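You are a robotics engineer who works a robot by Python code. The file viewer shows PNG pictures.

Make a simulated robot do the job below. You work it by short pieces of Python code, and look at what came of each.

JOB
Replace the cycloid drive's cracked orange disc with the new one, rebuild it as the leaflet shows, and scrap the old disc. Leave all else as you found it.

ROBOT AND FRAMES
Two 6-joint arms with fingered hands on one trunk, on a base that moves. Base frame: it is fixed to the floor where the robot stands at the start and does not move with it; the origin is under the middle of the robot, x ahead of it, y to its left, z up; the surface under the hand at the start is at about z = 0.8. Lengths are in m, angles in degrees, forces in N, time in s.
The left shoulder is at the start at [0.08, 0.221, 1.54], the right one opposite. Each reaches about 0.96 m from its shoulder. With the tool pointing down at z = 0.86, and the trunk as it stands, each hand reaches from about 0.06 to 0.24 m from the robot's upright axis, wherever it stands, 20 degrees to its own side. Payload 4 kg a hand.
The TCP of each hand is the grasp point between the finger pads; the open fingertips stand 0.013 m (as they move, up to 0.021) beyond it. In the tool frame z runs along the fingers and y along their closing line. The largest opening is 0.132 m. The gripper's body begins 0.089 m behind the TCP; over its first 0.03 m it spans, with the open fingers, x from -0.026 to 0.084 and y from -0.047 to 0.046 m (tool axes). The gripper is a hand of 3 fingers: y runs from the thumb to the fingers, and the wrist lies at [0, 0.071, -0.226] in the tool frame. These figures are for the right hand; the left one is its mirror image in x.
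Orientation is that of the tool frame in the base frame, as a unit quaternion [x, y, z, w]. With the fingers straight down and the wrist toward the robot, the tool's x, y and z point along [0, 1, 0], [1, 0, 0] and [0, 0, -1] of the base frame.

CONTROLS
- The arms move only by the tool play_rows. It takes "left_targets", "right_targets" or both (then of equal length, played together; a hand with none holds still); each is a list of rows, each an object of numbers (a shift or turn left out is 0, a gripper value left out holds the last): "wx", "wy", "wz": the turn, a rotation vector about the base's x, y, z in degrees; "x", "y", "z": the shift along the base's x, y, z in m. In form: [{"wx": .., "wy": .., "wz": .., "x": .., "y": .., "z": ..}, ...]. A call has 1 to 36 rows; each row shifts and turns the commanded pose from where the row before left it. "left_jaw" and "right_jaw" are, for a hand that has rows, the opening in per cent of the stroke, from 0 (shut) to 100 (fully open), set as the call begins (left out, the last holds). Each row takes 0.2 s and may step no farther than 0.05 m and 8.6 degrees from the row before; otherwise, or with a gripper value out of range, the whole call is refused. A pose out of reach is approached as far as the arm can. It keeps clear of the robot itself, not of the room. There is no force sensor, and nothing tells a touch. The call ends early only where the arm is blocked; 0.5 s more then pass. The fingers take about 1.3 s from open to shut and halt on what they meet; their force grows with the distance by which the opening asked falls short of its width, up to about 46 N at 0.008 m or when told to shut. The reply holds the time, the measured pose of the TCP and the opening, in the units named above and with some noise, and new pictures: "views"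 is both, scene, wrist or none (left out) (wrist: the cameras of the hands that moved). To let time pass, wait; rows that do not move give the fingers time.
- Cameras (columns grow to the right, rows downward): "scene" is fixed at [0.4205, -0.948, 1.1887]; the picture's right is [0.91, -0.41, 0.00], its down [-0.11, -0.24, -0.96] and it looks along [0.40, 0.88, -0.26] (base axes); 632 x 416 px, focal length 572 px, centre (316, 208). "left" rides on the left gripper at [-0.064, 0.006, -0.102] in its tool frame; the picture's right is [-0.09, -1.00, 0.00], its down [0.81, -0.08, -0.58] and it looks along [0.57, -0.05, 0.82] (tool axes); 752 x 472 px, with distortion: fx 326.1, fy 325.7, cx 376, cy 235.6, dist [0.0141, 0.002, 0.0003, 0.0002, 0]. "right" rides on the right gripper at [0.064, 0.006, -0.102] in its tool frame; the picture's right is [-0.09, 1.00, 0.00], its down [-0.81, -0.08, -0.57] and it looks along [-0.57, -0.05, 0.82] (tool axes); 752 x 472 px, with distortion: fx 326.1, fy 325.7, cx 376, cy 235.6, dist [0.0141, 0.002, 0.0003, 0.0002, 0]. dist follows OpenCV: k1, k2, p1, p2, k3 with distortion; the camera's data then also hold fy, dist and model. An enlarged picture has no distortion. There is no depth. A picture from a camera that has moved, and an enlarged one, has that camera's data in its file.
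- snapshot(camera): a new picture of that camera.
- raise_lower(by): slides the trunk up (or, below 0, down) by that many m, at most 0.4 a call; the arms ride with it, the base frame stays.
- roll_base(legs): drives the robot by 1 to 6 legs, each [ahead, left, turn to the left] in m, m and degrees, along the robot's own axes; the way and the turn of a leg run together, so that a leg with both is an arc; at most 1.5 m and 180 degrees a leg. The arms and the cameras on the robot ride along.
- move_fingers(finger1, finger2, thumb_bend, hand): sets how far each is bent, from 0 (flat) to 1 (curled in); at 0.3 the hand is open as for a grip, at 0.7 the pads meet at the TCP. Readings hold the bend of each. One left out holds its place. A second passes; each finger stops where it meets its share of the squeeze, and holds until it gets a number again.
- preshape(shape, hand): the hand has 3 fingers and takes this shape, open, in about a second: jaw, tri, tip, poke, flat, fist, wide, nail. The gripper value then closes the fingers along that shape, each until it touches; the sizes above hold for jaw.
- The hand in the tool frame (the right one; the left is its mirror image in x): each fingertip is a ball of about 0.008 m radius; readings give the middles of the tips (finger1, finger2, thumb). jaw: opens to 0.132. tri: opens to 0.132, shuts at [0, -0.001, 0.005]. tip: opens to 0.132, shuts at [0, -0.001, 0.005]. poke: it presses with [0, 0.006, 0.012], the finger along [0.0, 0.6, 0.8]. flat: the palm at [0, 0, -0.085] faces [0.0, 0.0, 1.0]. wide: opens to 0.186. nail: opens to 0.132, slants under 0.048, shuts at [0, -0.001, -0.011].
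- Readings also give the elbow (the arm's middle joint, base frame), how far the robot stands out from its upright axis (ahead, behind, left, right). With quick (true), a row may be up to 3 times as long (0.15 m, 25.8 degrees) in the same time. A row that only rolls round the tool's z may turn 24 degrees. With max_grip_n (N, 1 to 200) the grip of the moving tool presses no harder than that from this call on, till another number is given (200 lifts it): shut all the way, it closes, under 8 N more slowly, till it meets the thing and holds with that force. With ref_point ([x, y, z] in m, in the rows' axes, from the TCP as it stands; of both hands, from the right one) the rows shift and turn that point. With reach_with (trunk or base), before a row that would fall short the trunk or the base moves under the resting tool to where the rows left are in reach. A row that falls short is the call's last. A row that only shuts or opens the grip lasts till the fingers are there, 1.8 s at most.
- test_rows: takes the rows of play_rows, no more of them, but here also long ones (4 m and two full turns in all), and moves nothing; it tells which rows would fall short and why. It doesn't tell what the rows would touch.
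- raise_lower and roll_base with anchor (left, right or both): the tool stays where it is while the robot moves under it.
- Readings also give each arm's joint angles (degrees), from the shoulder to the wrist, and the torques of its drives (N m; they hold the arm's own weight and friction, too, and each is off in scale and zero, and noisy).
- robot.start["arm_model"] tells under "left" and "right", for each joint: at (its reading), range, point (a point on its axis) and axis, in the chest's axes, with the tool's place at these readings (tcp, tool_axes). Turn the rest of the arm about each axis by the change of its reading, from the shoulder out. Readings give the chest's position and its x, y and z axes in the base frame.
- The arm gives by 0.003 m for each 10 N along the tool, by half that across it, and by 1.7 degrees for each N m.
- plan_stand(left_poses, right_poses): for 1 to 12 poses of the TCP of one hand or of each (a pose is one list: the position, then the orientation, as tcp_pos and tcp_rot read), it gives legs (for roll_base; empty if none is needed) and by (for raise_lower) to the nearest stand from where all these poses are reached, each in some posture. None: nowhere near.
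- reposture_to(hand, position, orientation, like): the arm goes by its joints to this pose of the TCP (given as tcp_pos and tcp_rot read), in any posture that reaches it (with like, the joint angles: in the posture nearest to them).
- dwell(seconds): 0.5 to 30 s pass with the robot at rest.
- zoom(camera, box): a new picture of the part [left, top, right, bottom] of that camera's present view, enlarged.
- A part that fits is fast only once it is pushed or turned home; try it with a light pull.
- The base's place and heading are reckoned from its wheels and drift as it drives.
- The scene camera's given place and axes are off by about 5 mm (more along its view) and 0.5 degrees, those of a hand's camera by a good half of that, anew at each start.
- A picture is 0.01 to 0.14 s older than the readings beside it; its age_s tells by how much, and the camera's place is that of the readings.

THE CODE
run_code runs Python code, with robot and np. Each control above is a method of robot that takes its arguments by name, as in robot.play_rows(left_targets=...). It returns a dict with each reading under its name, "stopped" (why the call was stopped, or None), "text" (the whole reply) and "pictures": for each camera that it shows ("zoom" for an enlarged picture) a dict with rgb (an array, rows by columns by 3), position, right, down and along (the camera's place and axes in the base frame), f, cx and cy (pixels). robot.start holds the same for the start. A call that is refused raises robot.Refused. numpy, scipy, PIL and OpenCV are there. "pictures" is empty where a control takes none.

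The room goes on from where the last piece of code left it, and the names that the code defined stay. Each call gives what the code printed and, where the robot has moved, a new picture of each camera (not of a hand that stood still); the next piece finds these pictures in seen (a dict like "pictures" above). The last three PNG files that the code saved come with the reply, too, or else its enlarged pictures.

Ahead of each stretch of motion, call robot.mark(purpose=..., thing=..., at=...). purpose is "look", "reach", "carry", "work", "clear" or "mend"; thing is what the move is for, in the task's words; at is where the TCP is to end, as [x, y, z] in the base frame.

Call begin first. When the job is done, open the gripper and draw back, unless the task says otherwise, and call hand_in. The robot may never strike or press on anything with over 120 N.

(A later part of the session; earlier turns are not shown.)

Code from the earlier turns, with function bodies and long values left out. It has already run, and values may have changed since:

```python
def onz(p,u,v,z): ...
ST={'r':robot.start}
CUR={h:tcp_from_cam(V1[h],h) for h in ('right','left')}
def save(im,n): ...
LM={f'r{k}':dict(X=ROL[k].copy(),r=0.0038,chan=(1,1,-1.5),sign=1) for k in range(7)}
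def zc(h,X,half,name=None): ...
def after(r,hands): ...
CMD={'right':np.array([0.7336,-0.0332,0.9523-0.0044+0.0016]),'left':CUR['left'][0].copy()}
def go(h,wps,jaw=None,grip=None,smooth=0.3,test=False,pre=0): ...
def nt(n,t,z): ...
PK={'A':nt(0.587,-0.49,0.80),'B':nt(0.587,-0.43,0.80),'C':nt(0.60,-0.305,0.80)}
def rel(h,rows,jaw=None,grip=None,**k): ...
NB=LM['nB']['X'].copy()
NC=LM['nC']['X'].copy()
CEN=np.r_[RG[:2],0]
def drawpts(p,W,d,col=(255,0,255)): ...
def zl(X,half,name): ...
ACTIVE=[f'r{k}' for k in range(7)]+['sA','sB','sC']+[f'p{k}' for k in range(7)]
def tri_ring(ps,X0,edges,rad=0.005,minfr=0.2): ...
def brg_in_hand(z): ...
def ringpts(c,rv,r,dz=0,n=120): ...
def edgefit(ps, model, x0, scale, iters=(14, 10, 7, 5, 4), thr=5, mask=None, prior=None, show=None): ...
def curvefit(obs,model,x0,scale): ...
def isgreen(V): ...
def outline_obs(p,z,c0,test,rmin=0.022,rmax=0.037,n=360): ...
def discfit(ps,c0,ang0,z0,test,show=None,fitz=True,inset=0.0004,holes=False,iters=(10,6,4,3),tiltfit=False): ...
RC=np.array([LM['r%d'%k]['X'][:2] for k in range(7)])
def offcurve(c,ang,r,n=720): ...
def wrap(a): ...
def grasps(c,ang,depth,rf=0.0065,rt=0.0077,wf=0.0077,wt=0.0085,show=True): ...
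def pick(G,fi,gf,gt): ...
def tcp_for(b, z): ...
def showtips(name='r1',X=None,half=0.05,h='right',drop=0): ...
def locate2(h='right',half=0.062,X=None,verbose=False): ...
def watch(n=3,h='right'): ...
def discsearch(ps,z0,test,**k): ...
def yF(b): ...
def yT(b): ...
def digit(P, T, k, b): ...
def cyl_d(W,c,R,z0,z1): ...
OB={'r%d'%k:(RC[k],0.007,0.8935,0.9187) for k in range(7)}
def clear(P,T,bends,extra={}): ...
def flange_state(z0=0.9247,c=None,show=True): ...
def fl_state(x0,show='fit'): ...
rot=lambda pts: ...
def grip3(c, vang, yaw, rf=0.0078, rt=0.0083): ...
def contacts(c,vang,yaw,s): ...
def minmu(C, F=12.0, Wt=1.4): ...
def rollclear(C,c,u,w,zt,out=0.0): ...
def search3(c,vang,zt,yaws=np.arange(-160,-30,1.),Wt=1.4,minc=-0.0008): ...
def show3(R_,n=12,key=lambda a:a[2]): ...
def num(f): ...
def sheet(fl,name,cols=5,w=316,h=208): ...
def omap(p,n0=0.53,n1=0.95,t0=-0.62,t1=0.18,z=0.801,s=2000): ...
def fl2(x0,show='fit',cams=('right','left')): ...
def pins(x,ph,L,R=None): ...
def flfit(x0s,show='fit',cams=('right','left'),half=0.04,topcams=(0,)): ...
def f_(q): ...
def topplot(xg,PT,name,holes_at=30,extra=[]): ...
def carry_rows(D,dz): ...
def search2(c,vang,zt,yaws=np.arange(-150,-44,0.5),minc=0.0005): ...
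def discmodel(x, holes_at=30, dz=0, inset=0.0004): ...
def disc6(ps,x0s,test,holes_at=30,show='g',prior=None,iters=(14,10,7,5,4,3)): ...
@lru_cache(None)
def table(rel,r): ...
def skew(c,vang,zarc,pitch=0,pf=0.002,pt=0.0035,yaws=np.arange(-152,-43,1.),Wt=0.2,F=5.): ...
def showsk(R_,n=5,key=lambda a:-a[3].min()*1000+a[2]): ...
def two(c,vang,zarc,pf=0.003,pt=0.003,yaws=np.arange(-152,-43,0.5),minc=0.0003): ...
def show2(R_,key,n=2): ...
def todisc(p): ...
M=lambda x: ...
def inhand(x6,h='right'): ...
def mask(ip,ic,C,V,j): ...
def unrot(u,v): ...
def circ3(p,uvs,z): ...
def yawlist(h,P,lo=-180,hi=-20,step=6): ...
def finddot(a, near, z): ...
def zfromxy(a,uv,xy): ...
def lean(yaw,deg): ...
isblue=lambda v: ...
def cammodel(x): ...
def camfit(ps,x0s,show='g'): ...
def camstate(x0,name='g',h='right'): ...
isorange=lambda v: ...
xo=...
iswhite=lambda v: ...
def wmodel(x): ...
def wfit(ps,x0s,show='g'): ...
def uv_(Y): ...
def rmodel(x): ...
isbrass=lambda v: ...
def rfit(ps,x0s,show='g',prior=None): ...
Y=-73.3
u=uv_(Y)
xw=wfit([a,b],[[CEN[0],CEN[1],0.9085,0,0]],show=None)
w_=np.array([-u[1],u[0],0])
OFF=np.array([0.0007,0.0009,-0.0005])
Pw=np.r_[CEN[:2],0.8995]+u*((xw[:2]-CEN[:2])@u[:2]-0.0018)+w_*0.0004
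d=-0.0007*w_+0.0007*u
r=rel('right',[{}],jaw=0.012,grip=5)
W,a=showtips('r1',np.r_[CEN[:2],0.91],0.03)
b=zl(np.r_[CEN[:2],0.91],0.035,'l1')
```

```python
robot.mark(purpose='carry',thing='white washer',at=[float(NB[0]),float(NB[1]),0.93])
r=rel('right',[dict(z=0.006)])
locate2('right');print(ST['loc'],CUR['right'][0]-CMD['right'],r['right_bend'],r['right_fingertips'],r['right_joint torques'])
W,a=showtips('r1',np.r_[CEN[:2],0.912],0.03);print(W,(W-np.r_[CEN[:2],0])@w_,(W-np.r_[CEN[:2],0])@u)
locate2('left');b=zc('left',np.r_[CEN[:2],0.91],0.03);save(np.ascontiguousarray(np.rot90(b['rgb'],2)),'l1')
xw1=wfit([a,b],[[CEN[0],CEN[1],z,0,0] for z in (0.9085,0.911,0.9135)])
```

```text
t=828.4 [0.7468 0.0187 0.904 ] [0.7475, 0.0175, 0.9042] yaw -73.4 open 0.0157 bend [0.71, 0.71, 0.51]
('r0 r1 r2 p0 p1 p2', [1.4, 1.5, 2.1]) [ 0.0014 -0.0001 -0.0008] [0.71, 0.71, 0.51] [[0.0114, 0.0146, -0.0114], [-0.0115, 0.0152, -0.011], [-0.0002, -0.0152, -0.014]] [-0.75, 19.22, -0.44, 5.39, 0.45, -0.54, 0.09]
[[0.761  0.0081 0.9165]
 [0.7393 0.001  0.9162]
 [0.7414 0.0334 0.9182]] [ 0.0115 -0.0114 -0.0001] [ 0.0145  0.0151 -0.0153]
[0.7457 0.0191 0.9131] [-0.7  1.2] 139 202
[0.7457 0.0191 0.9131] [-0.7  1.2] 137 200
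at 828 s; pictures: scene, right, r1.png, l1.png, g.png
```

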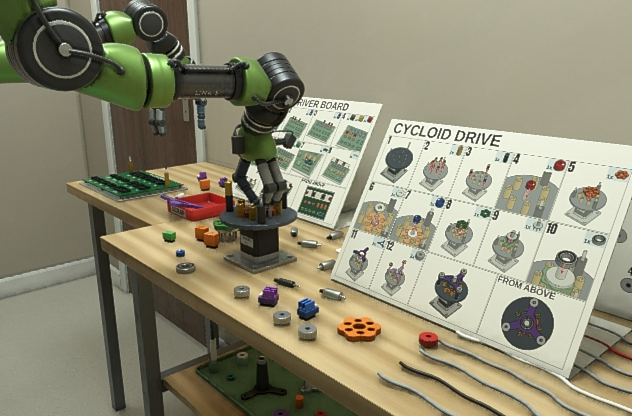

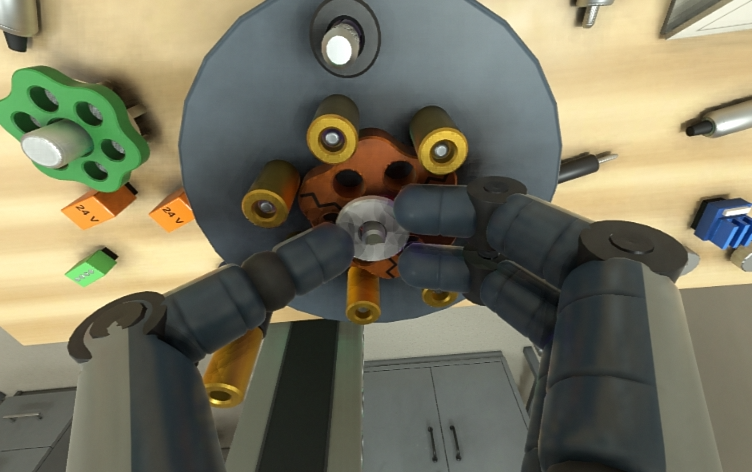

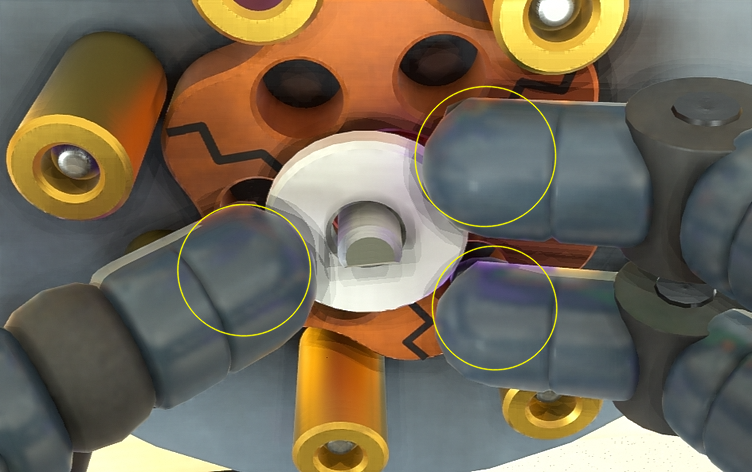

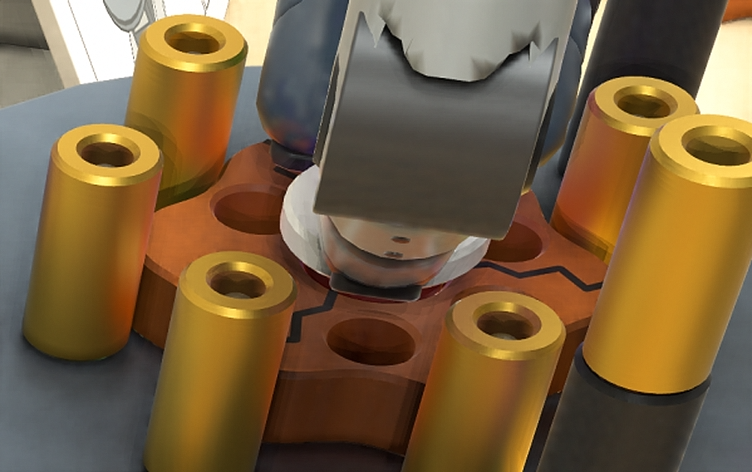

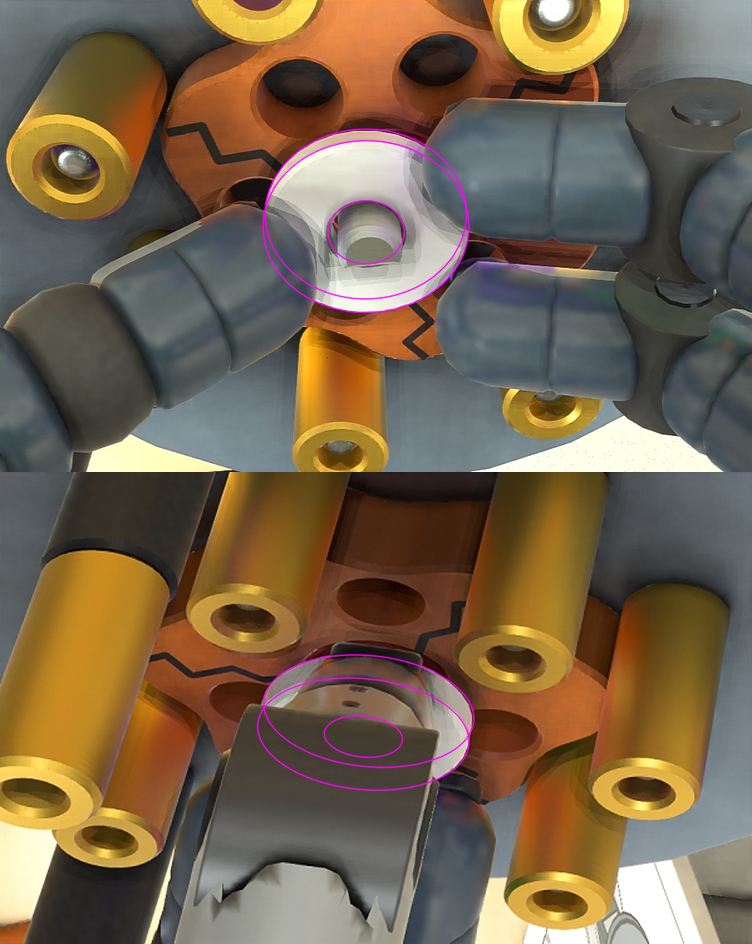

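```python
D=np.r_[LM['sB']['X'][:2]-xw1[:2]];print(D)
dz=0.9465+0.003+0.004-xw1[2]
rows=[dict(x=D[0]*f,y=D[1]*f,z=z) for f,z in ((0,0.014),(0.1,0.018),(0.45,dz-0.032+0.001),(0.35,0),(0.1,-0.001))]
r=rel('right',rows)
locate2('right');print(ST['loc'],CUR['right'][0]-CMD['right'],r['right_bend'],r['right_fingertips'],r['right_joint torques'])
a=zc('right',np.r_[NB[:2],0.95],0.028)
locate2('left');b=zc('left',np.r_[NB[:2],0.95],0.03)
xw2=wfit([a,b],[[NB[0],NB[1],z,0,0] for z in (0.951,0.9535)]);print(xw2[:2]-LM['sB']['X'][:2])
```

```text
[0.0567 0.0166]
  t=830.0 [0.8021 0.035  0.9454] [0.8024, 0.0338, 0.9461] yaw -73.3 open 0.0136 bend [0.71, 0.72, 0.52]
('r3 r4 r5 sA p1', [2.6, 3.0, 3.3]) [ 0.0008  0.0003 -0.0001] [0.71, 0.72, 0.52] [[0.0114, 0.0146, -0.0114], [-0.0115, 0.0152, -0.011], [-0.0004, -0.0163, -0.0129]] [0.63, 23.47, -0.53, 5.37, 0.22, -0.17, -0.04]
[0.8012 0.0366 0.9533] [-3.8 -1.2] 93 158
[0.8012 0.0359 0.9525] [-10.  -10.1] 70 111
[-0.0012  0.0009]
at 830 s; pictures: scene, right, g.png
```

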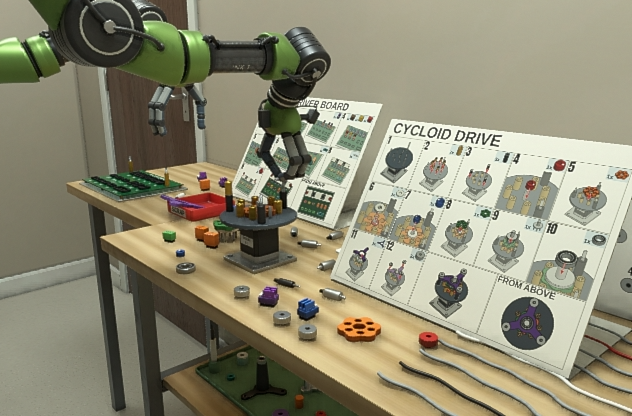

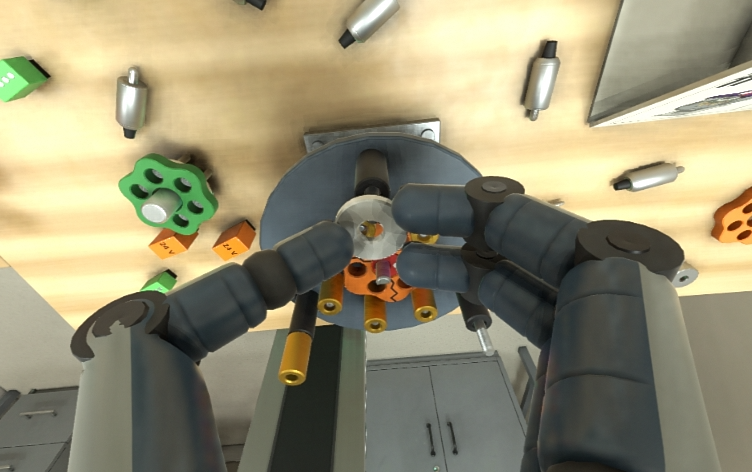

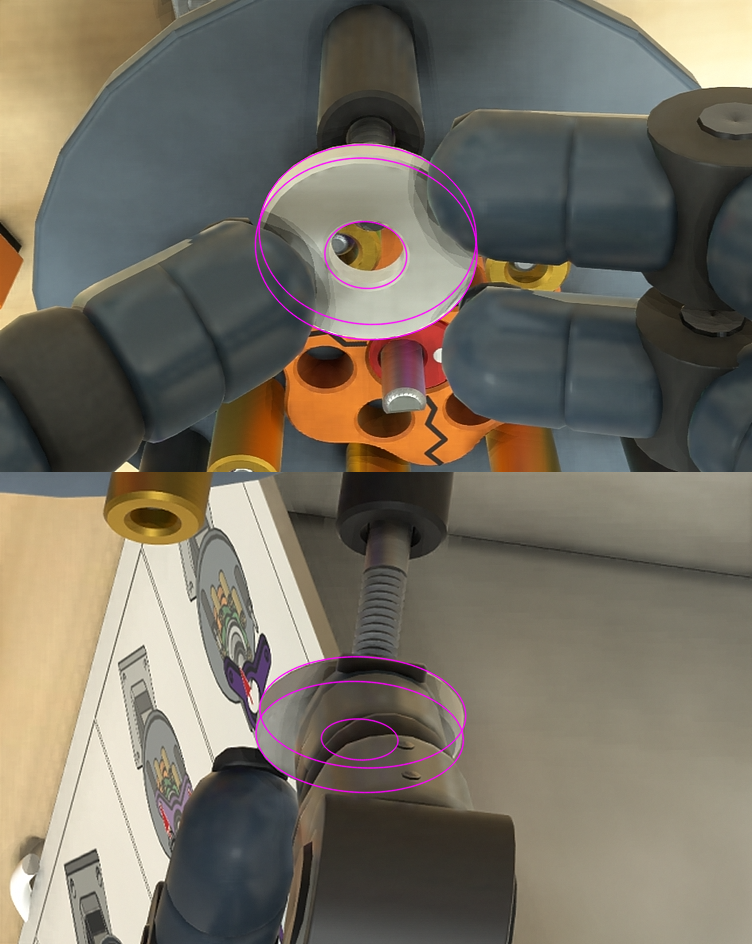

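```python
r=rel('right',[dict(x=0.001,y=-0.0008,z=-0.002),dict(z=-0.009),dict(z=-0.009)])
a=zc('right',np.r_[NB[:2],0.933],0.028,'r1')
print(r['right_fingertips'])
b=zl(np.r_[NB[:2],0.935],0.03,'l1')
```

```text
t=831.1 [0.804  0.0352 0.9243] [0.8034, 0.0342, 0.9256] yaw -73.3 open 0.0136 bend [0.71, 0.72, 0.52]
[[0.0114, 0.0146, -0.0114], [-0.0115, 0.0152, -0.011], [-0.0004, -0.0163, -0.0129]]
at 831 s; pictures: scene, right, r1.png, l1.png
```

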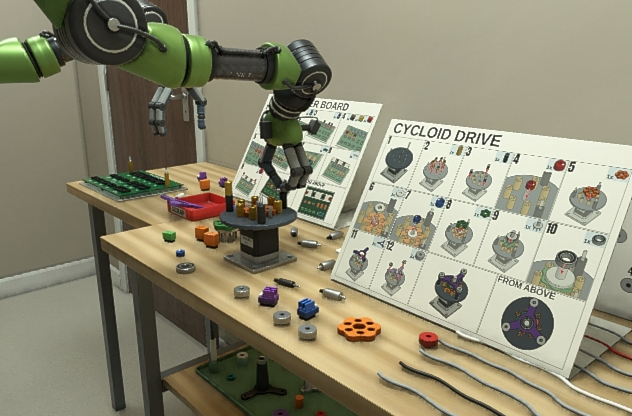

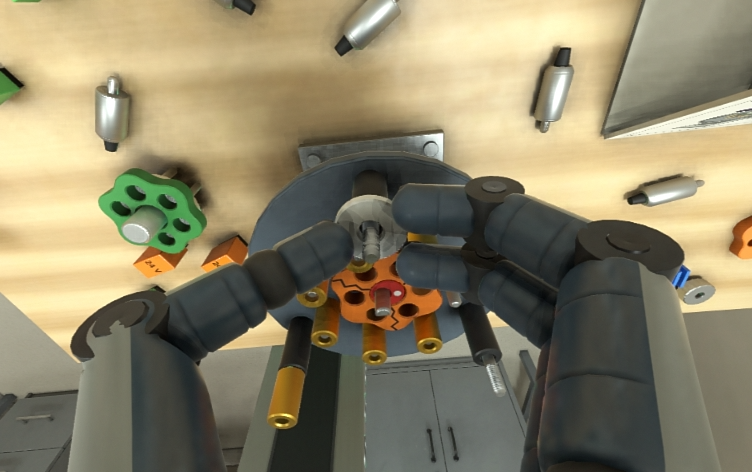

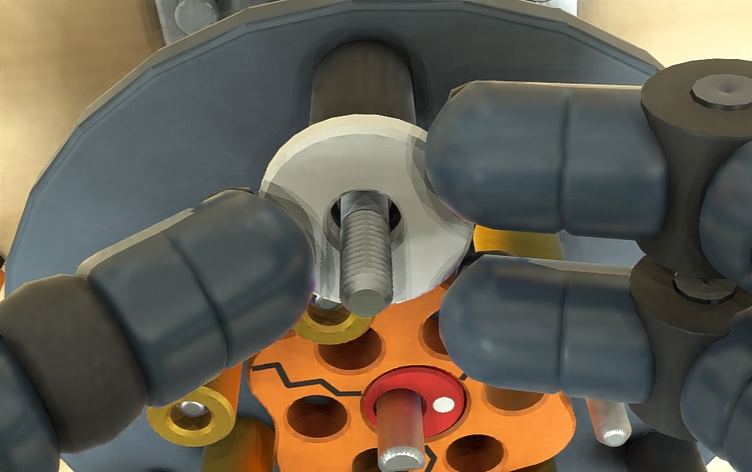

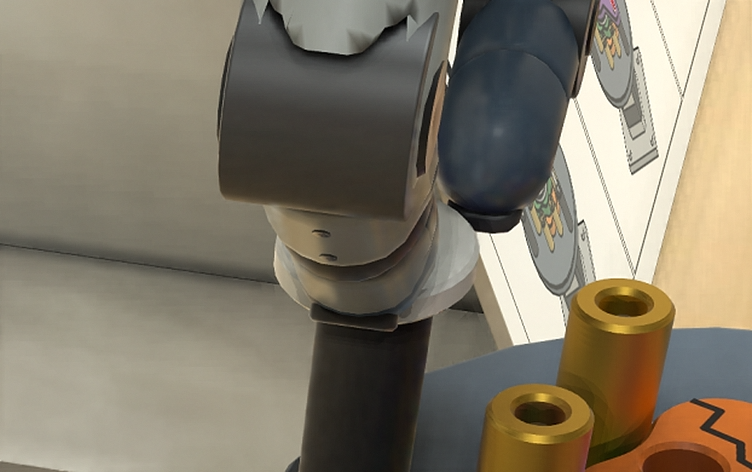

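```python
robot.mark(purpose='reach',thing='cracked orange disc',at=[0.7463,0.0154,0.906])
OFF=np.array([0.0012,0.0002,-0.0005])
Pd=np.r_[xo[:2],0.906]
c0=CMD['right']
r=go('right',[(c0+[0,0,0.04],None,0.12),(np.r_[(Pd-OFF)[:2],0.965],lean(Y,0.8),0.12),(np.r_[(Pd-OFF)[:2],0.94],None,0.06)],jaw=0.058,grip=20,smooth=0.25,pre=1)
ACTIVE[:]=[k for k in ACTIVE if k not in ('r6','sC','sB')]
locate2('right');print(ST['loc'],CUR['right'][0]-CMD['right'],r['right_bend'],r['right_fingertips'],r['right_joint torques'])
a=zc('right',np.r_[CEN[:2],0.905],0.042,'r1')
locate2('left');b=zc('left',np.r_[CEN[:2],0.905],0.035)
xo=disc6([a,b],[[xo[0],xo[1],0.9035,0,0,np.radians(va)] for va in (-74,-68)],isorange,holes_at=0)
```

```text
t=834.4 [0.7465 0.0157 0.9402] [0.7479, 0.0154, 0.9399] yaw -73.3 open 0.0579 bend [0.54, 0.54, 0.48]
('r0 r1 r2 r3 r4 r5 p0 p1 p2 p3 p5 p6', [3.3, 3.7, 3.7]) [ 0.0014  0.0006 -0.0004] [0.54, 0.54, 0.48] [[0.012, 0.0371, -0.0036], [-0.0119, 0.0366, -0.0039], [-0.0004, -0.0383, -0.0049]] [-0.03, 19.08, -0.62, 5.13, 0.21, -0.18, -0.02]
[0.7465 0.0155 0.9036] [ -0.   -0.4 -69. ] 316 648
[0.7465 0.0155 0.9036] [ -0.   -0.4 -69. ] 315 648
at 834 s; pictures: scene, right, r1.png, g.png
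```

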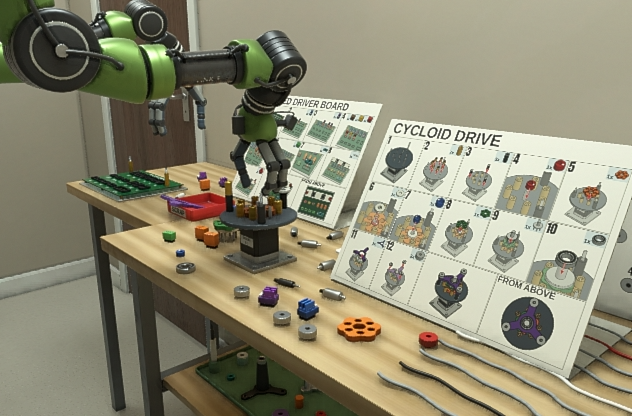

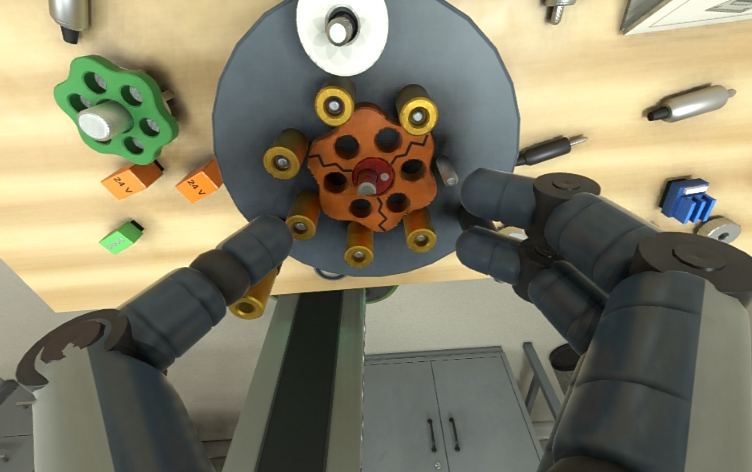

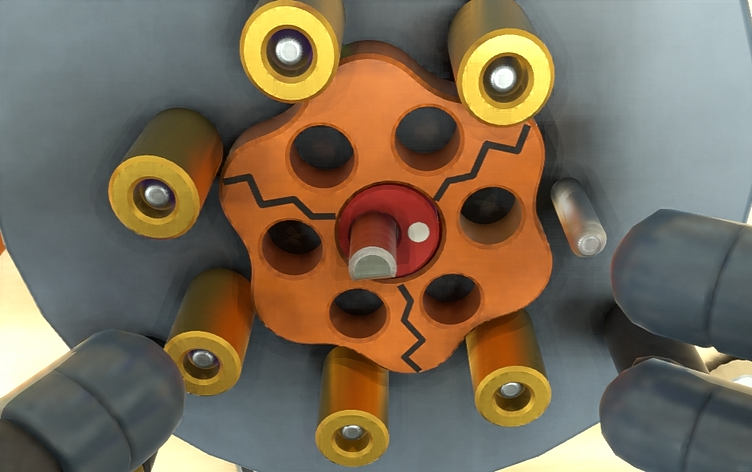

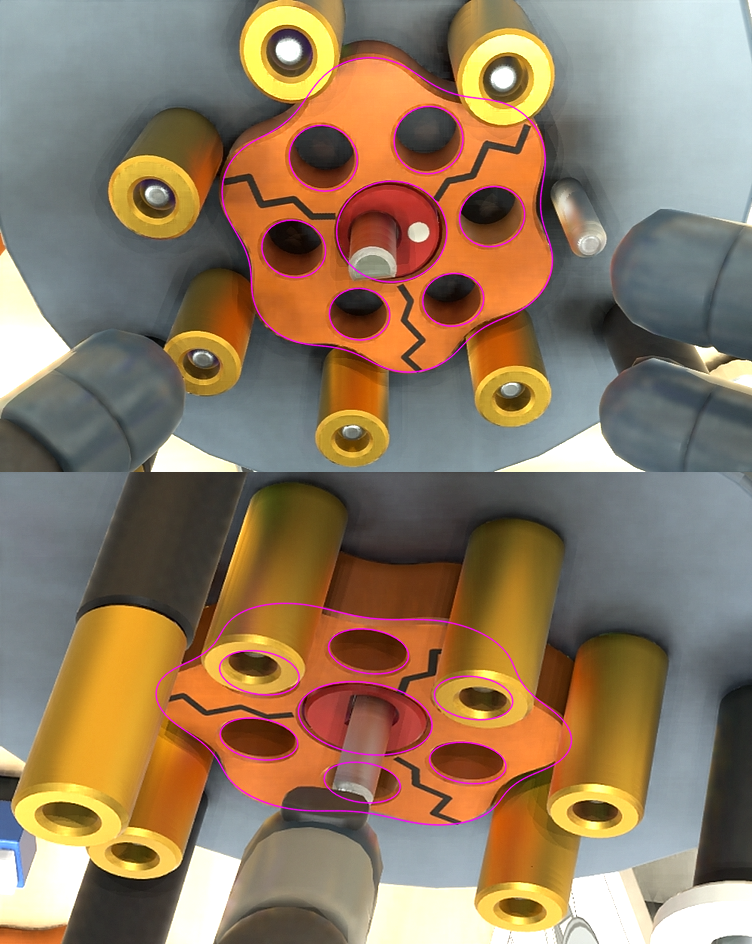

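```python
rd=onz(a,419,232,0.9042);print('red dot',rd,np.degrees(np.arctan2(*(rd[:2]-CEN[:2])[::-1])))
OB.pop('r6');OB['pin6']=(RC[6],0.003,0.8935,0.9155);OB['rollC']=(NC[:2],0.007,0.928,0.9535);OB['washB']=(NB[:2],0.015,0.928,0.932)
Pd=np.r_[CEN[:2],0.9058]+u*((xo[:2]-CEN[:2])@u[:2]);print(Pd,(xo[:2]-CEN[:2])@w_[:2])
print(clear(Pd,lean(Y,0.8),[0.52,0.52,0.53]));print(clear(Pd,lean(Y,0.8),[0.55,0.55,0.56]))
r=robot.preshape(shape='jaw',hand='right');after(r,['right'])
OFF=np.array([0.0014,0.0006,-0.0004])
r=go('right',[(Pd-OFF+[0,0,0.029],None,0.02)],jaw=0.058,smooth=0.5)
locate2('right');print(ST['loc'],CUR['right'][0]-CMD['right'],r['right_bend'],r['right_fingertips'],r['right_joint torques'])
W,a=showtips('r1',np.r_[CEN[:2],0.915],0.05);print(W,(W-np.r_[CEN[:2],0])@w_,(W-np.r_[xo[:2],0])@u)
```

```text
red dot [0.7479 0.0108 0.9042] -75.19789562703676
[0.7468 0.0156 0.9058] -0.00034700708234774275
plate 1.5 pin6 2.5 r0 10.1 | plate 1.5 spA 1.9 pin6 2.5 | r2 0.1 r3 0.1 plate 0.8
plate 1.4 pin6 1.6 r0 6.6 | plate 1.4 pin6 1.6 spA 2.3 | r2 -0.0 r3 -0.0 plate 0.8
  t=835.3 [0.7464 0.0171 0.939 ] [0.7472, 0.0148, 0.9393] yaw -73.4 open 0.1301 bend [0.31, 0.31, 0.3]
  t=837.7 [0.747  0.0162 0.9338] [0.7483, 0.0148, 0.9359] yaw -73.3 open 0.0582 bend [0.53, 0.52, 0.52]
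('r0 r1 r2 r4 r5 p0 p1 p2 p3 p6', [3.3, 7.0, 10.2]) [ 0.0018  0.0007 -0.0004] [0.53, 0.52, 0.52] [[0.0113, 0.0373, 0.0053], [-0.0122, 0.0376, 0.0057], [0.0002, -0.0383, 0.0041]] [-0.19, 19.7, -0.26, 5.3, 0.15, -0.2, 0.03]
[[ 0.7687 -0.0169  0.93  ]
 [ 0.7463 -0.024   0.9297]
 [ 0.7363  0.0523  0.9301]] [ 0.0116 -0.0119  0.0005] [ 0.0374  0.0377 -0.0382]
at 838 s; pictures: scene, right, r1.png
```

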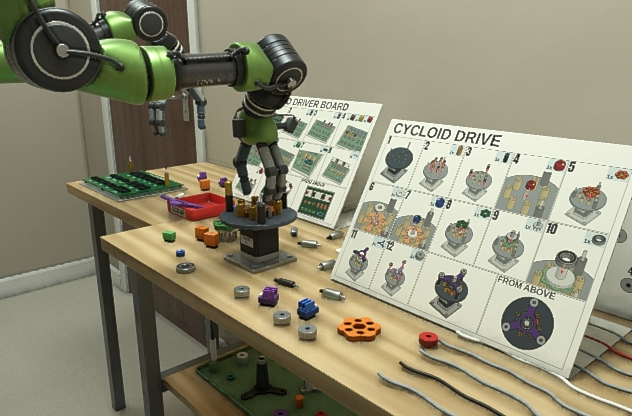

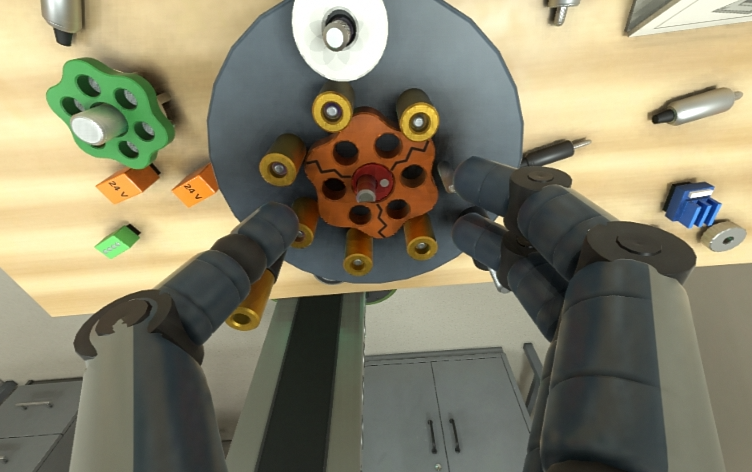

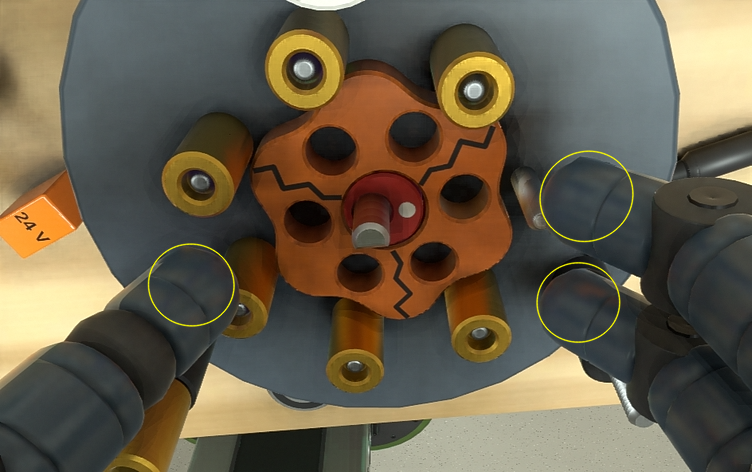

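```python
d=-0.0002*w_
r=rel('right',[dict(x=d[0],y=d[1],z=-0.007),dict(z=-0.010),dict(z=-0.008),dict(z=-0.004),dict(z=-0.001)])
locate2('right');print(ST['loc'],CUR['right'][0]-CMD['right'],r['right_bend'],r['right_fingertips'],r['right_joint torques'])
W,a=showtips('r1',np.r_[CEN[:2],0.902],0.045);print(W,(W-np.r_[CEN[:2],0])@w_,(W-np.r_[xo[:2],0])@u)
b=zl(np.r_[CEN[:2],0.905],0.04,'l1')
```

```text
t=838.8 [0.7469 0.0156 0.9058] [0.7472, 0.0151, 0.9072] yaw -73.4 open 0.0582 bend [0.53, 0.52, 0.52]
('r0 r1 r2 r4 r5 p0 p1 p2', [1.8, 2.5, 3.7]) [0.0017 0.0006 0.0008] [0.53, 0.52, 0.52] [[0.0113, 0.0373, 0.0053], [-0.0122, 0.0376, 0.0057], [0.0002, -0.0383, 0.0041]] [1.02, 18.59, -0.5, 5.04, 0.23, -0.18, -0.08]
[[ 0.7684 -0.017   0.9011]
 [ 0.746  -0.024   0.9008]
 [ 0.7361  0.0522  0.9013]] [ 0.0113 -0.0122  0.0003] [ 0.0374  0.0377 -0.0382]
at 839 s; pictures: scene, right, r1.png, l1.png
```

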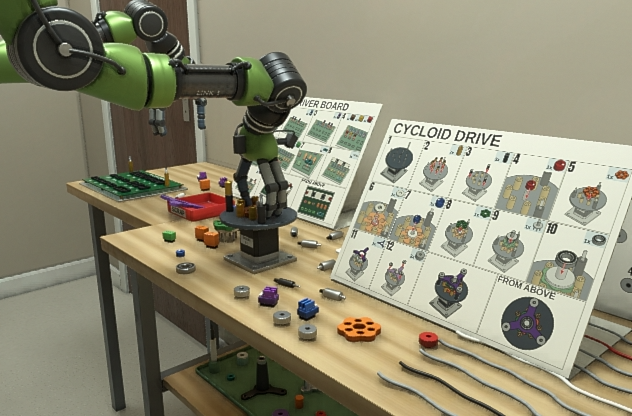

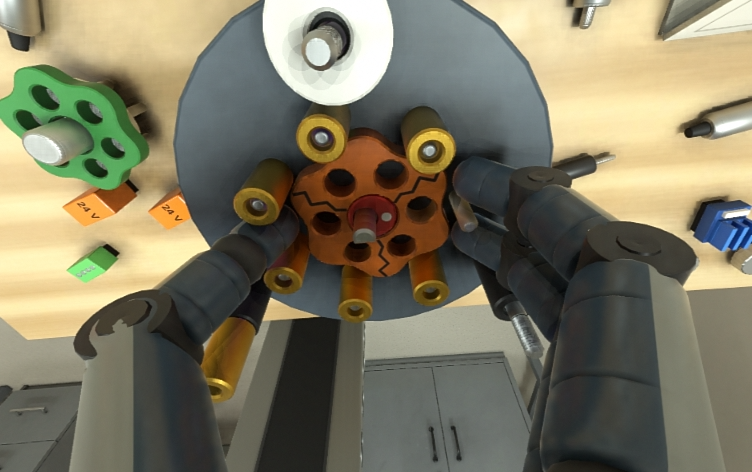

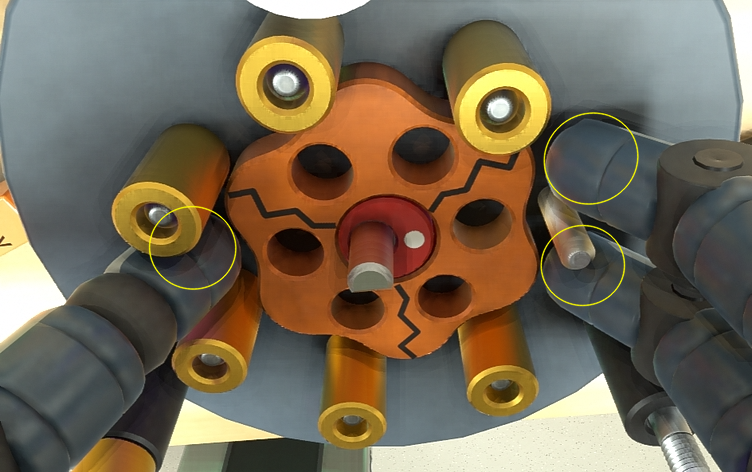

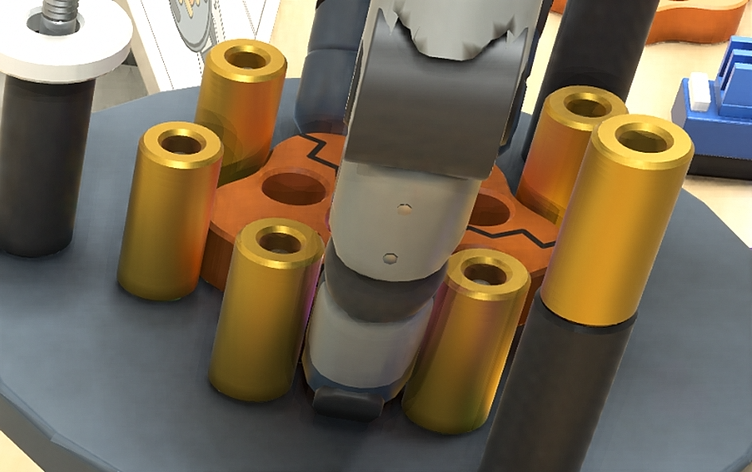

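```python
r=robot.move_fingers(finger1=0.556,finger2=0.552,thumb_bend=0.566,hand='right');after(r,['right'])
locate2('right');print(ST['loc'],CUR['right'][0]-CMD['right'],r['right_bend'],r['right_fingertips'],r['right_joint torques'])
a=zc('right',np.r_[CEN[:2],0.905],0.042)
x1=disc6([a],[xo],isorange,holes_at=0,show=None);inhand(x1)
PK['old']=nt(0.685,0.055,0.811)
robot.mark(purpose='carry',thing='cracked orange disc',at=(PK['old']+[0,0,0.003]).tolist())
r=rel('right',[dict(z=0.007)])
locate2('right');print(ST['loc'],CUR['right'][0]-CMD['right'],r['right_bend'],r['right_fingertips'],r['right_joint torques'])
a=zc('right',np.r_[CEN[:2],0.91],0.042,'r1')
locate2('left');b=zc('left',np.r_[CEN[:2],0.908],0.04);save(np.ascontiguousarray(np.rot90(b['rgb'],2)),'l1')
x2=disc6([a,b],[x1+np.r_[0,0,dz,0,0,0] for dz in (0.002,0.005)],isorange,holes_at=0,show=None);inhand(x2)
```

```text
t=839.9 [0.7475 0.0148 0.9074] [0.7483, 0.0144, 0.9074] yaw -73.2 open 0.0527 bend [0.55, 0.55, 0.55]
('r0 r1 r2 r3 r4 p0 p1 p2 p6', [2.4, 3.4, 4.4]) [0.0019 0.0002 0.0017] [0.55, 0.55, 0.55] [[0.0117, 0.032, 0.0056], [-0.0123, 0.0331, 0.0066], [-0.0001, -0.0345, 0.0055]] [0.08, 15.71, -0.4, 4.0, 0.24, -0.24, -0.05]
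[0.7462 0.0163 0.9023] [ -0.    0.1 -71. ] 196 383
  centre in tool [-0.5 -1.5  4.6] tilt 0.1 valley-yaw 2.2 | f1 z -0.6 gap 5.6 | f2 z -1.6 gap 6.1 | th z -1.4 gap 5.8 
  t=840.7 [0.7451 0.0154 0.9125] [0.7468, 0.0141, 0.9137] yaw -73.4 open 0.0501 bend [0.55, 0.55, 0.57]
('r0 r1 r2 r4 r5 p0 p1 p2 p6', [2.6, 3.3, 3.8]) [0.0014 0.0009 0.0005] [0.55, 0.55, 0.57] [[0.0133, 0.033, 0.005], [-0.0123, 0.0331, 0.0066], [-0.0003, -0.0309, 0.0038]] [0.44, 18.72, -0.42, 4.93, -0.04, -0.2, 0.03]
[0.7472 0.0158 0.9043] [  0.8  -1.2 -71.7] 216 478
[0.7472 0.0158 0.9042] [  1.1  -1.3 -71.7] 212 476
  centre in tool [0.6 0.1 8.3] tilt 1.5 valley-yaw 1.7 | f1 z 3.6 gap 4.9 | f2 z 2.8 gap 4.7 | th z 3.9 gap 4.1
at 841 s; pictures: scene, right, r1.png, l1.png
```

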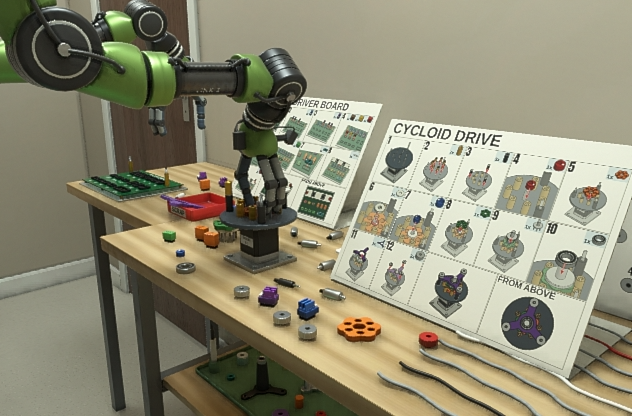

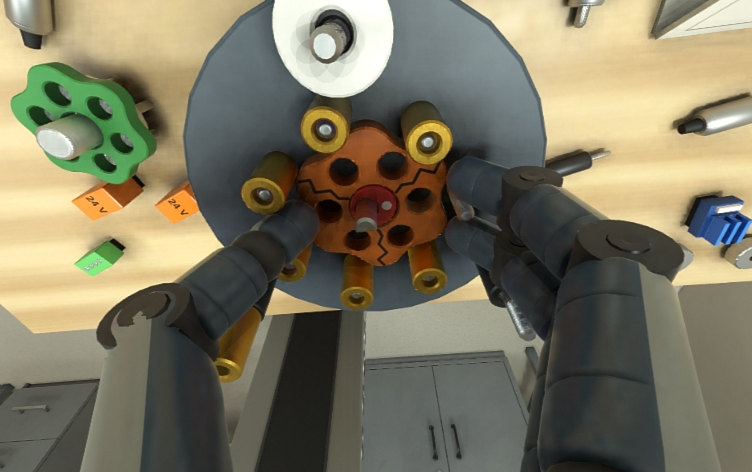

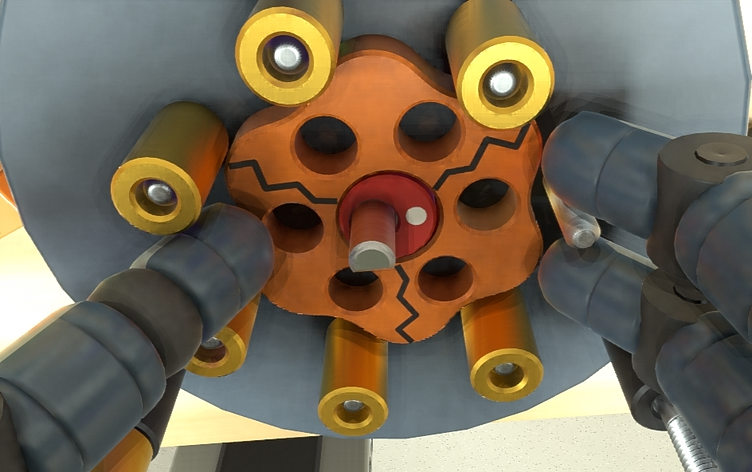

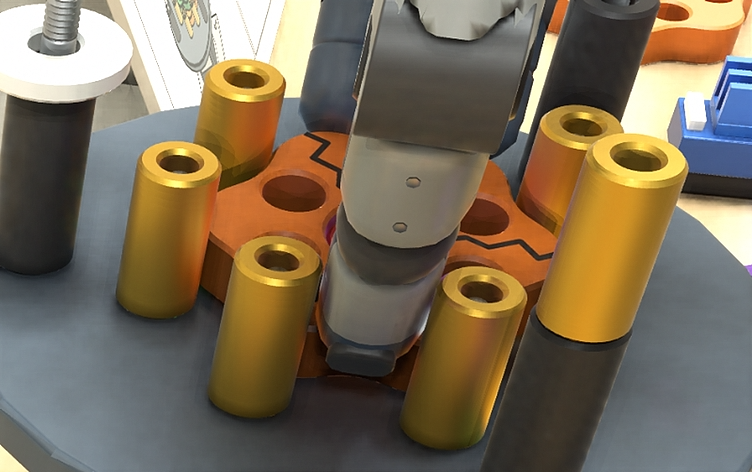

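```python
robot.mark(purpose='mend',thing='cracked orange disc (grip anew, lighter)',at=Pd.tolist())
r=rel('right',[{},dict(z=-0.004),dict(z=-0.0023)],jaw=0.058)
locate2('right');print(ST['loc'],CUR['right'][0]-CMD['right'],r['right_bend'],r['right_fingertips'],r['right_joint torques'])
def dstate(x0,test=isorange,holes=0,dzs=(0,),left=True,show=None,half=0.042,X=None):
    X=x0[:3] if X is None else X
    ps=[zc('right',X,half,'r1')]
    if left:
        locate2('left');b=zc('left',X,0.04);ps.append(b);save(np.ascontiguousarray(np.rot90(b['rgb'],2)),'l1')
    x=disc6(ps,[x0+np.r_[0,0,dz,0,0,0] for dz in dzs],test,holes_at=holes,show=show);inhand(x);return x
x1=dstate(xo)
r=rel('right',[{}],jaw=0.04,grip=3)
locate2('right');print(ST['loc'],CUR['right'][0]-CMD['right'],r['right_bend'],r['right_fingertips'],r['right_joint torques'])
x1=dstate(x1)
```

```text
t=842.0 [0.7472 0.0151 0.9058] [0.7482, 0.0151, 0.9064] yaw -73.3 open 0.0582 bend [0.53, 0.53, 0.52]
('r0 r1 r2 r3 r4 r5 p0 p1 p2', [3.6, 3.7, 4.0]) [0.002  0.0007 0.0002] [0.53, 0.53, 0.52] [[0.0129, 0.0375, 0.005], [-0.0121, 0.0371, 0.0055], [-0.0004, -0.0393, 0.0038]] [1.37, 18.92, -0.48, 4.76, 0.06, -0.35, -0.07]
[0.7466 0.0159 0.9032] [ -0.8  -1.1 -71.2] 243 545
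  centre in tool [-0.5 -0.4  2.9] tilt 1.4 valley-yaw 2.1 | f1 z -2.6 gap 10.1 | f2 z -2.6 gap 8.9 | th z -0.6 gap 11.6 
  t=842.9 [0.7474 0.0148 0.9059] [0.7484, 0.0147, 0.9065] yaw -73.3 open 0.0512 bend [0.55, 0.55, 0.54]
('r0 r1 r2 r3 r5 sA p0 p1 p2', [2.3, 3.3, 3.5]) [0.0022 0.0004 0.0005] [0.55, 0.55, 0.54] [[0.0122, 0.0328, 0.0044], [-0.0117, 0.033, 0.0055], [-0.0002, -0.035, 0.0044]] [0.29, 17.38, -0.43, 4.72, -0.04, -0.17, -0.05]
[0.7463 0.017  0.9033] [  0.1  -0.6 -72.2] 238 530
  centre in tool [-0.6 -2.   3.1] tilt 0.6 valley-yaw 1.2 | f1 z -1.2 gap 6.8 | f2 z -1.9 gap 6.5 | th z -1.6 gap 5.9
at 843 s; pictures: scene, right, r1.png, l1.png
```

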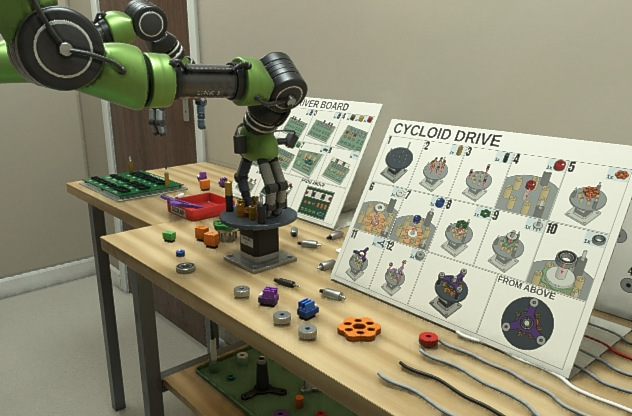

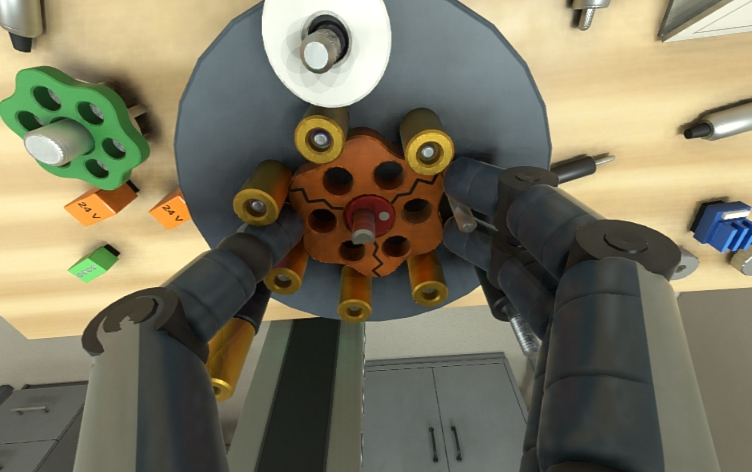

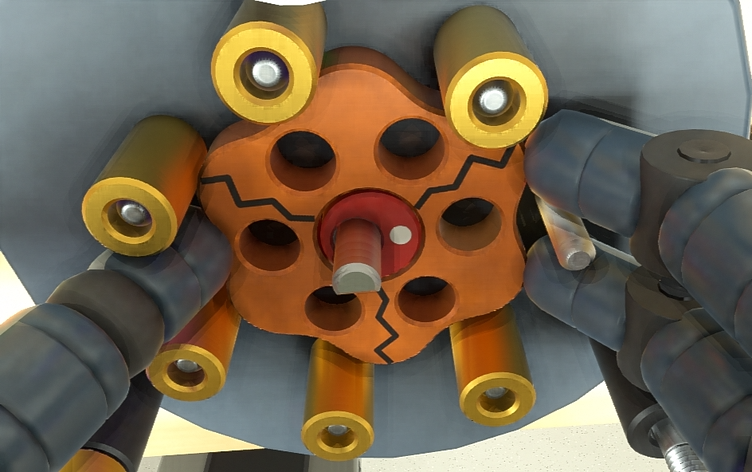

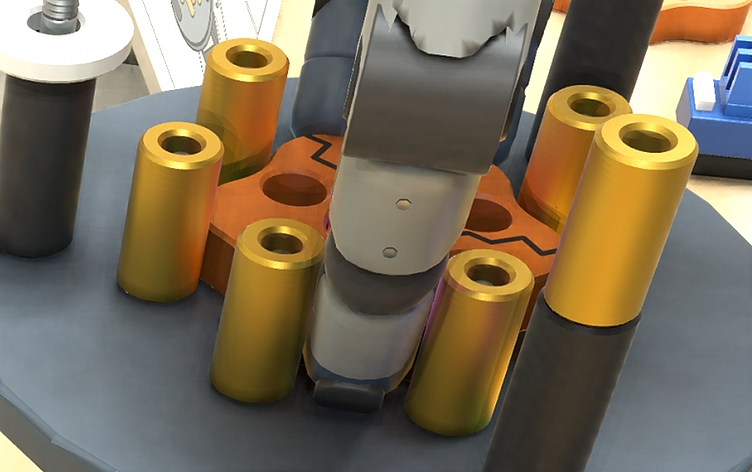

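```python
robot.mark(purpose='carry',thing='cracked orange disc',at=(PK['old']+[0,0,0.003]).tolist())
r=rel('right',[dict(z=0.006)])
locate2('right');print(ST['loc'],CUR['right'][0]-CMD['right'],r['right_bend'],r['right_fingertips'],r['right_joint torques'])
x2=dstate(x1,dzs=(0,0.002,0.005))
```

```text
t=843.7 [0.7462 0.0146 0.9118] [0.7481, 0.0143, 0.912] yaw -73.2 open 0.0519 bend [0.55, 0.55, 0.54]
('r0 r1 r2 r3 r4 p0 p1 p2 p6', [2.3, 3.6, 4.4]) [ 0.0019  0.0002 -0.001 ] [0.55, 0.55, 0.54] [[0.0122, 0.0328, 0.0044], [-0.0117, 0.033, 0.0055], [-0.0002, -0.035, 0.0044]] [0.92, 18.17, -0.85, 5.52, 0.21, -0.43, 0.06]
[0.7462 0.0169 0.9082] [ -0.5   1.4 -72.2] 289 572
[0.7462 0.0169 0.9082] [ -0.7   1.3 -72.1] 282 572
  centre in tool [-0.3 -1.9  2.7] tilt 1.5 valley-yaw 1.0 | f1 z -1.1 gap 6.7 | f2 z -2.6 gap 6.5 | th z -2.1 gap 6.0
at 844 s; pictures: scene, right, r1.png, l1.png
```

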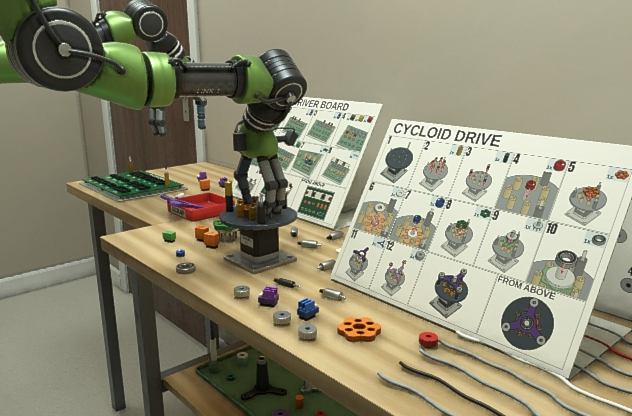

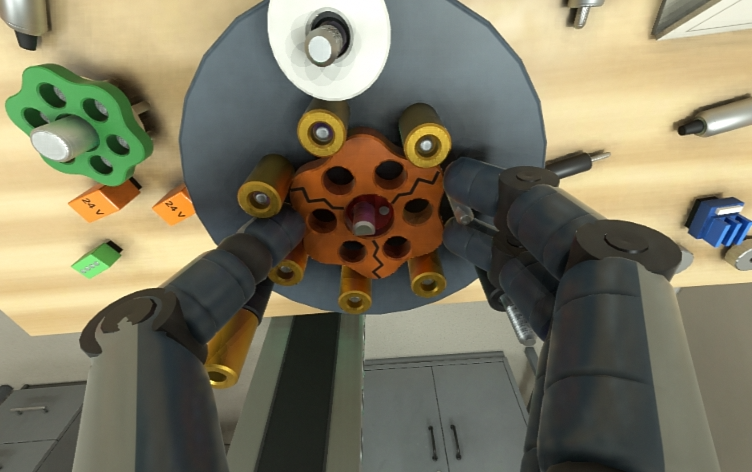

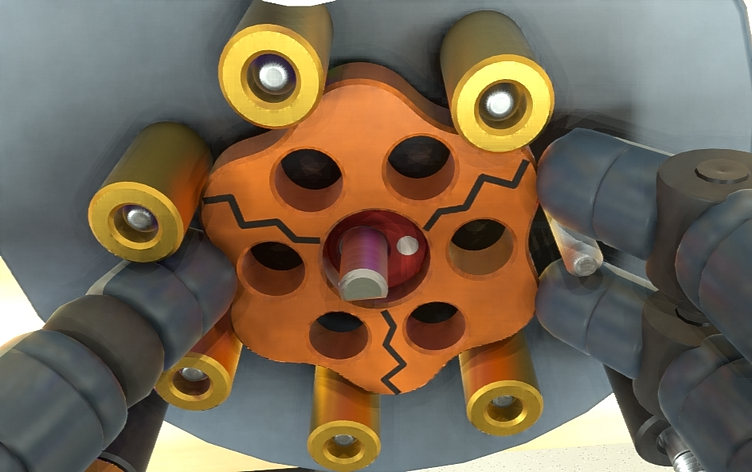

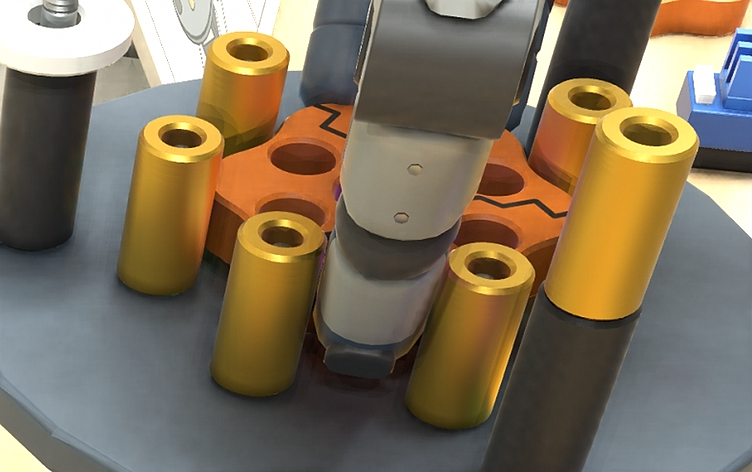

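```python
r=rel('right',[dict(z=0.010),dict(z=0.018),dict(z=0.030)])
locate2('right');print(ST['loc'],CUR['right'][0]-CMD['right'],r['right_bend'],r['right_fingertips'],r['right_joint torques'])
x3=dstate(x2+np.r_[0,0,0.058,0,0,0],dzs=(0,-0.002))
Pe=np.r_[PK['old'][:2],0.8135]
D=Pe-OFF-CMD['right'];d=D[:2]/np.linalg.norm(D[:2]);L=np.linalg.norm(D[:2]);print(D,L)
hs=np.array([0.040,0.0495,0.049,0.043,0.036,0.028]);hs=np.r_[hs,L-hs.sum(),0,0]
zs=np.array([0,0,-0.006,-0.024,-0.034,-0.040,-0.037]);rem=D[2]-zs.sum();zs=np.r_[zs,rem*0.8,rem*0.2]
rows=[dict(x=d[0]*h_,y=d[1]*h_,z=z_) for h_,z_ in zip(hs,zs)];print(np.round(np.hypot(hs,zs),4))
print(np.round(np.cumsum(hs),3),np.round(CMD['right'][2]+np.cumsum(zs),3))
print(robot.test_rows(right_targets=[{k:float(v) for k,v in q.items()} for q in rows])['text'][:400])
```

```text
t=844.8 [0.7463 0.0143 0.9691] [0.7465, 0.0141, 0.9692] yaw -73.3 open 0.0519 bend [0.55, 0.55, 0.54]
('r0 r1 r2 r5 p0 p1 p2 p4 p5 p6', [1.5, 4.7, 6.1]) [ 0.0013 -0.0006 -0.0012] [0.55, 0.55, 0.54] [[0.0122, 0.0328, 0.0044], [-0.0117, 0.033, 0.0055], [-0.0002, -0.035, 0.0044]] [0.3, 19.41, -0.25, 5.49, 0.27, -0.38, 0.04]
[0.7458 0.0161 0.9661] [ -0.5   1.5 -72.3] 349 608
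[0.7453 0.0159 0.9649] [ -0.5   4.6 -73. ] 240 474
  centre in tool [-0.2 -2.   2.6] tilt 1.5 valley-yaw 1.1 | f1 z -1.0 gap 6.8 | f2 z -2.7 gap 6.6 | th z -2.2 gap 5.9 
[-0.1096  0.2425 -0.156 ] 0.26608203045589535
[0.04   0.0495 0.0494 0.0492 0.0495 0.0488 0.0423 0.012  0.003 ]
[0.04  0.09  0.138 0.182 0.218 0.246 0.266 0.266 0.266] [0.97  0.97  0.964 0.94  0.906 0.866 0.829 0.817 0.814]
every row is in reach
right fingertips at the last pose, as now bent (base frame): [[0.659, 0.229, 0.809], [0.636, 0.222, 0.81], [0.628, 0.291, 0.81]]
at 845 s; pictures: scene, right, r1.png, l1.png
```

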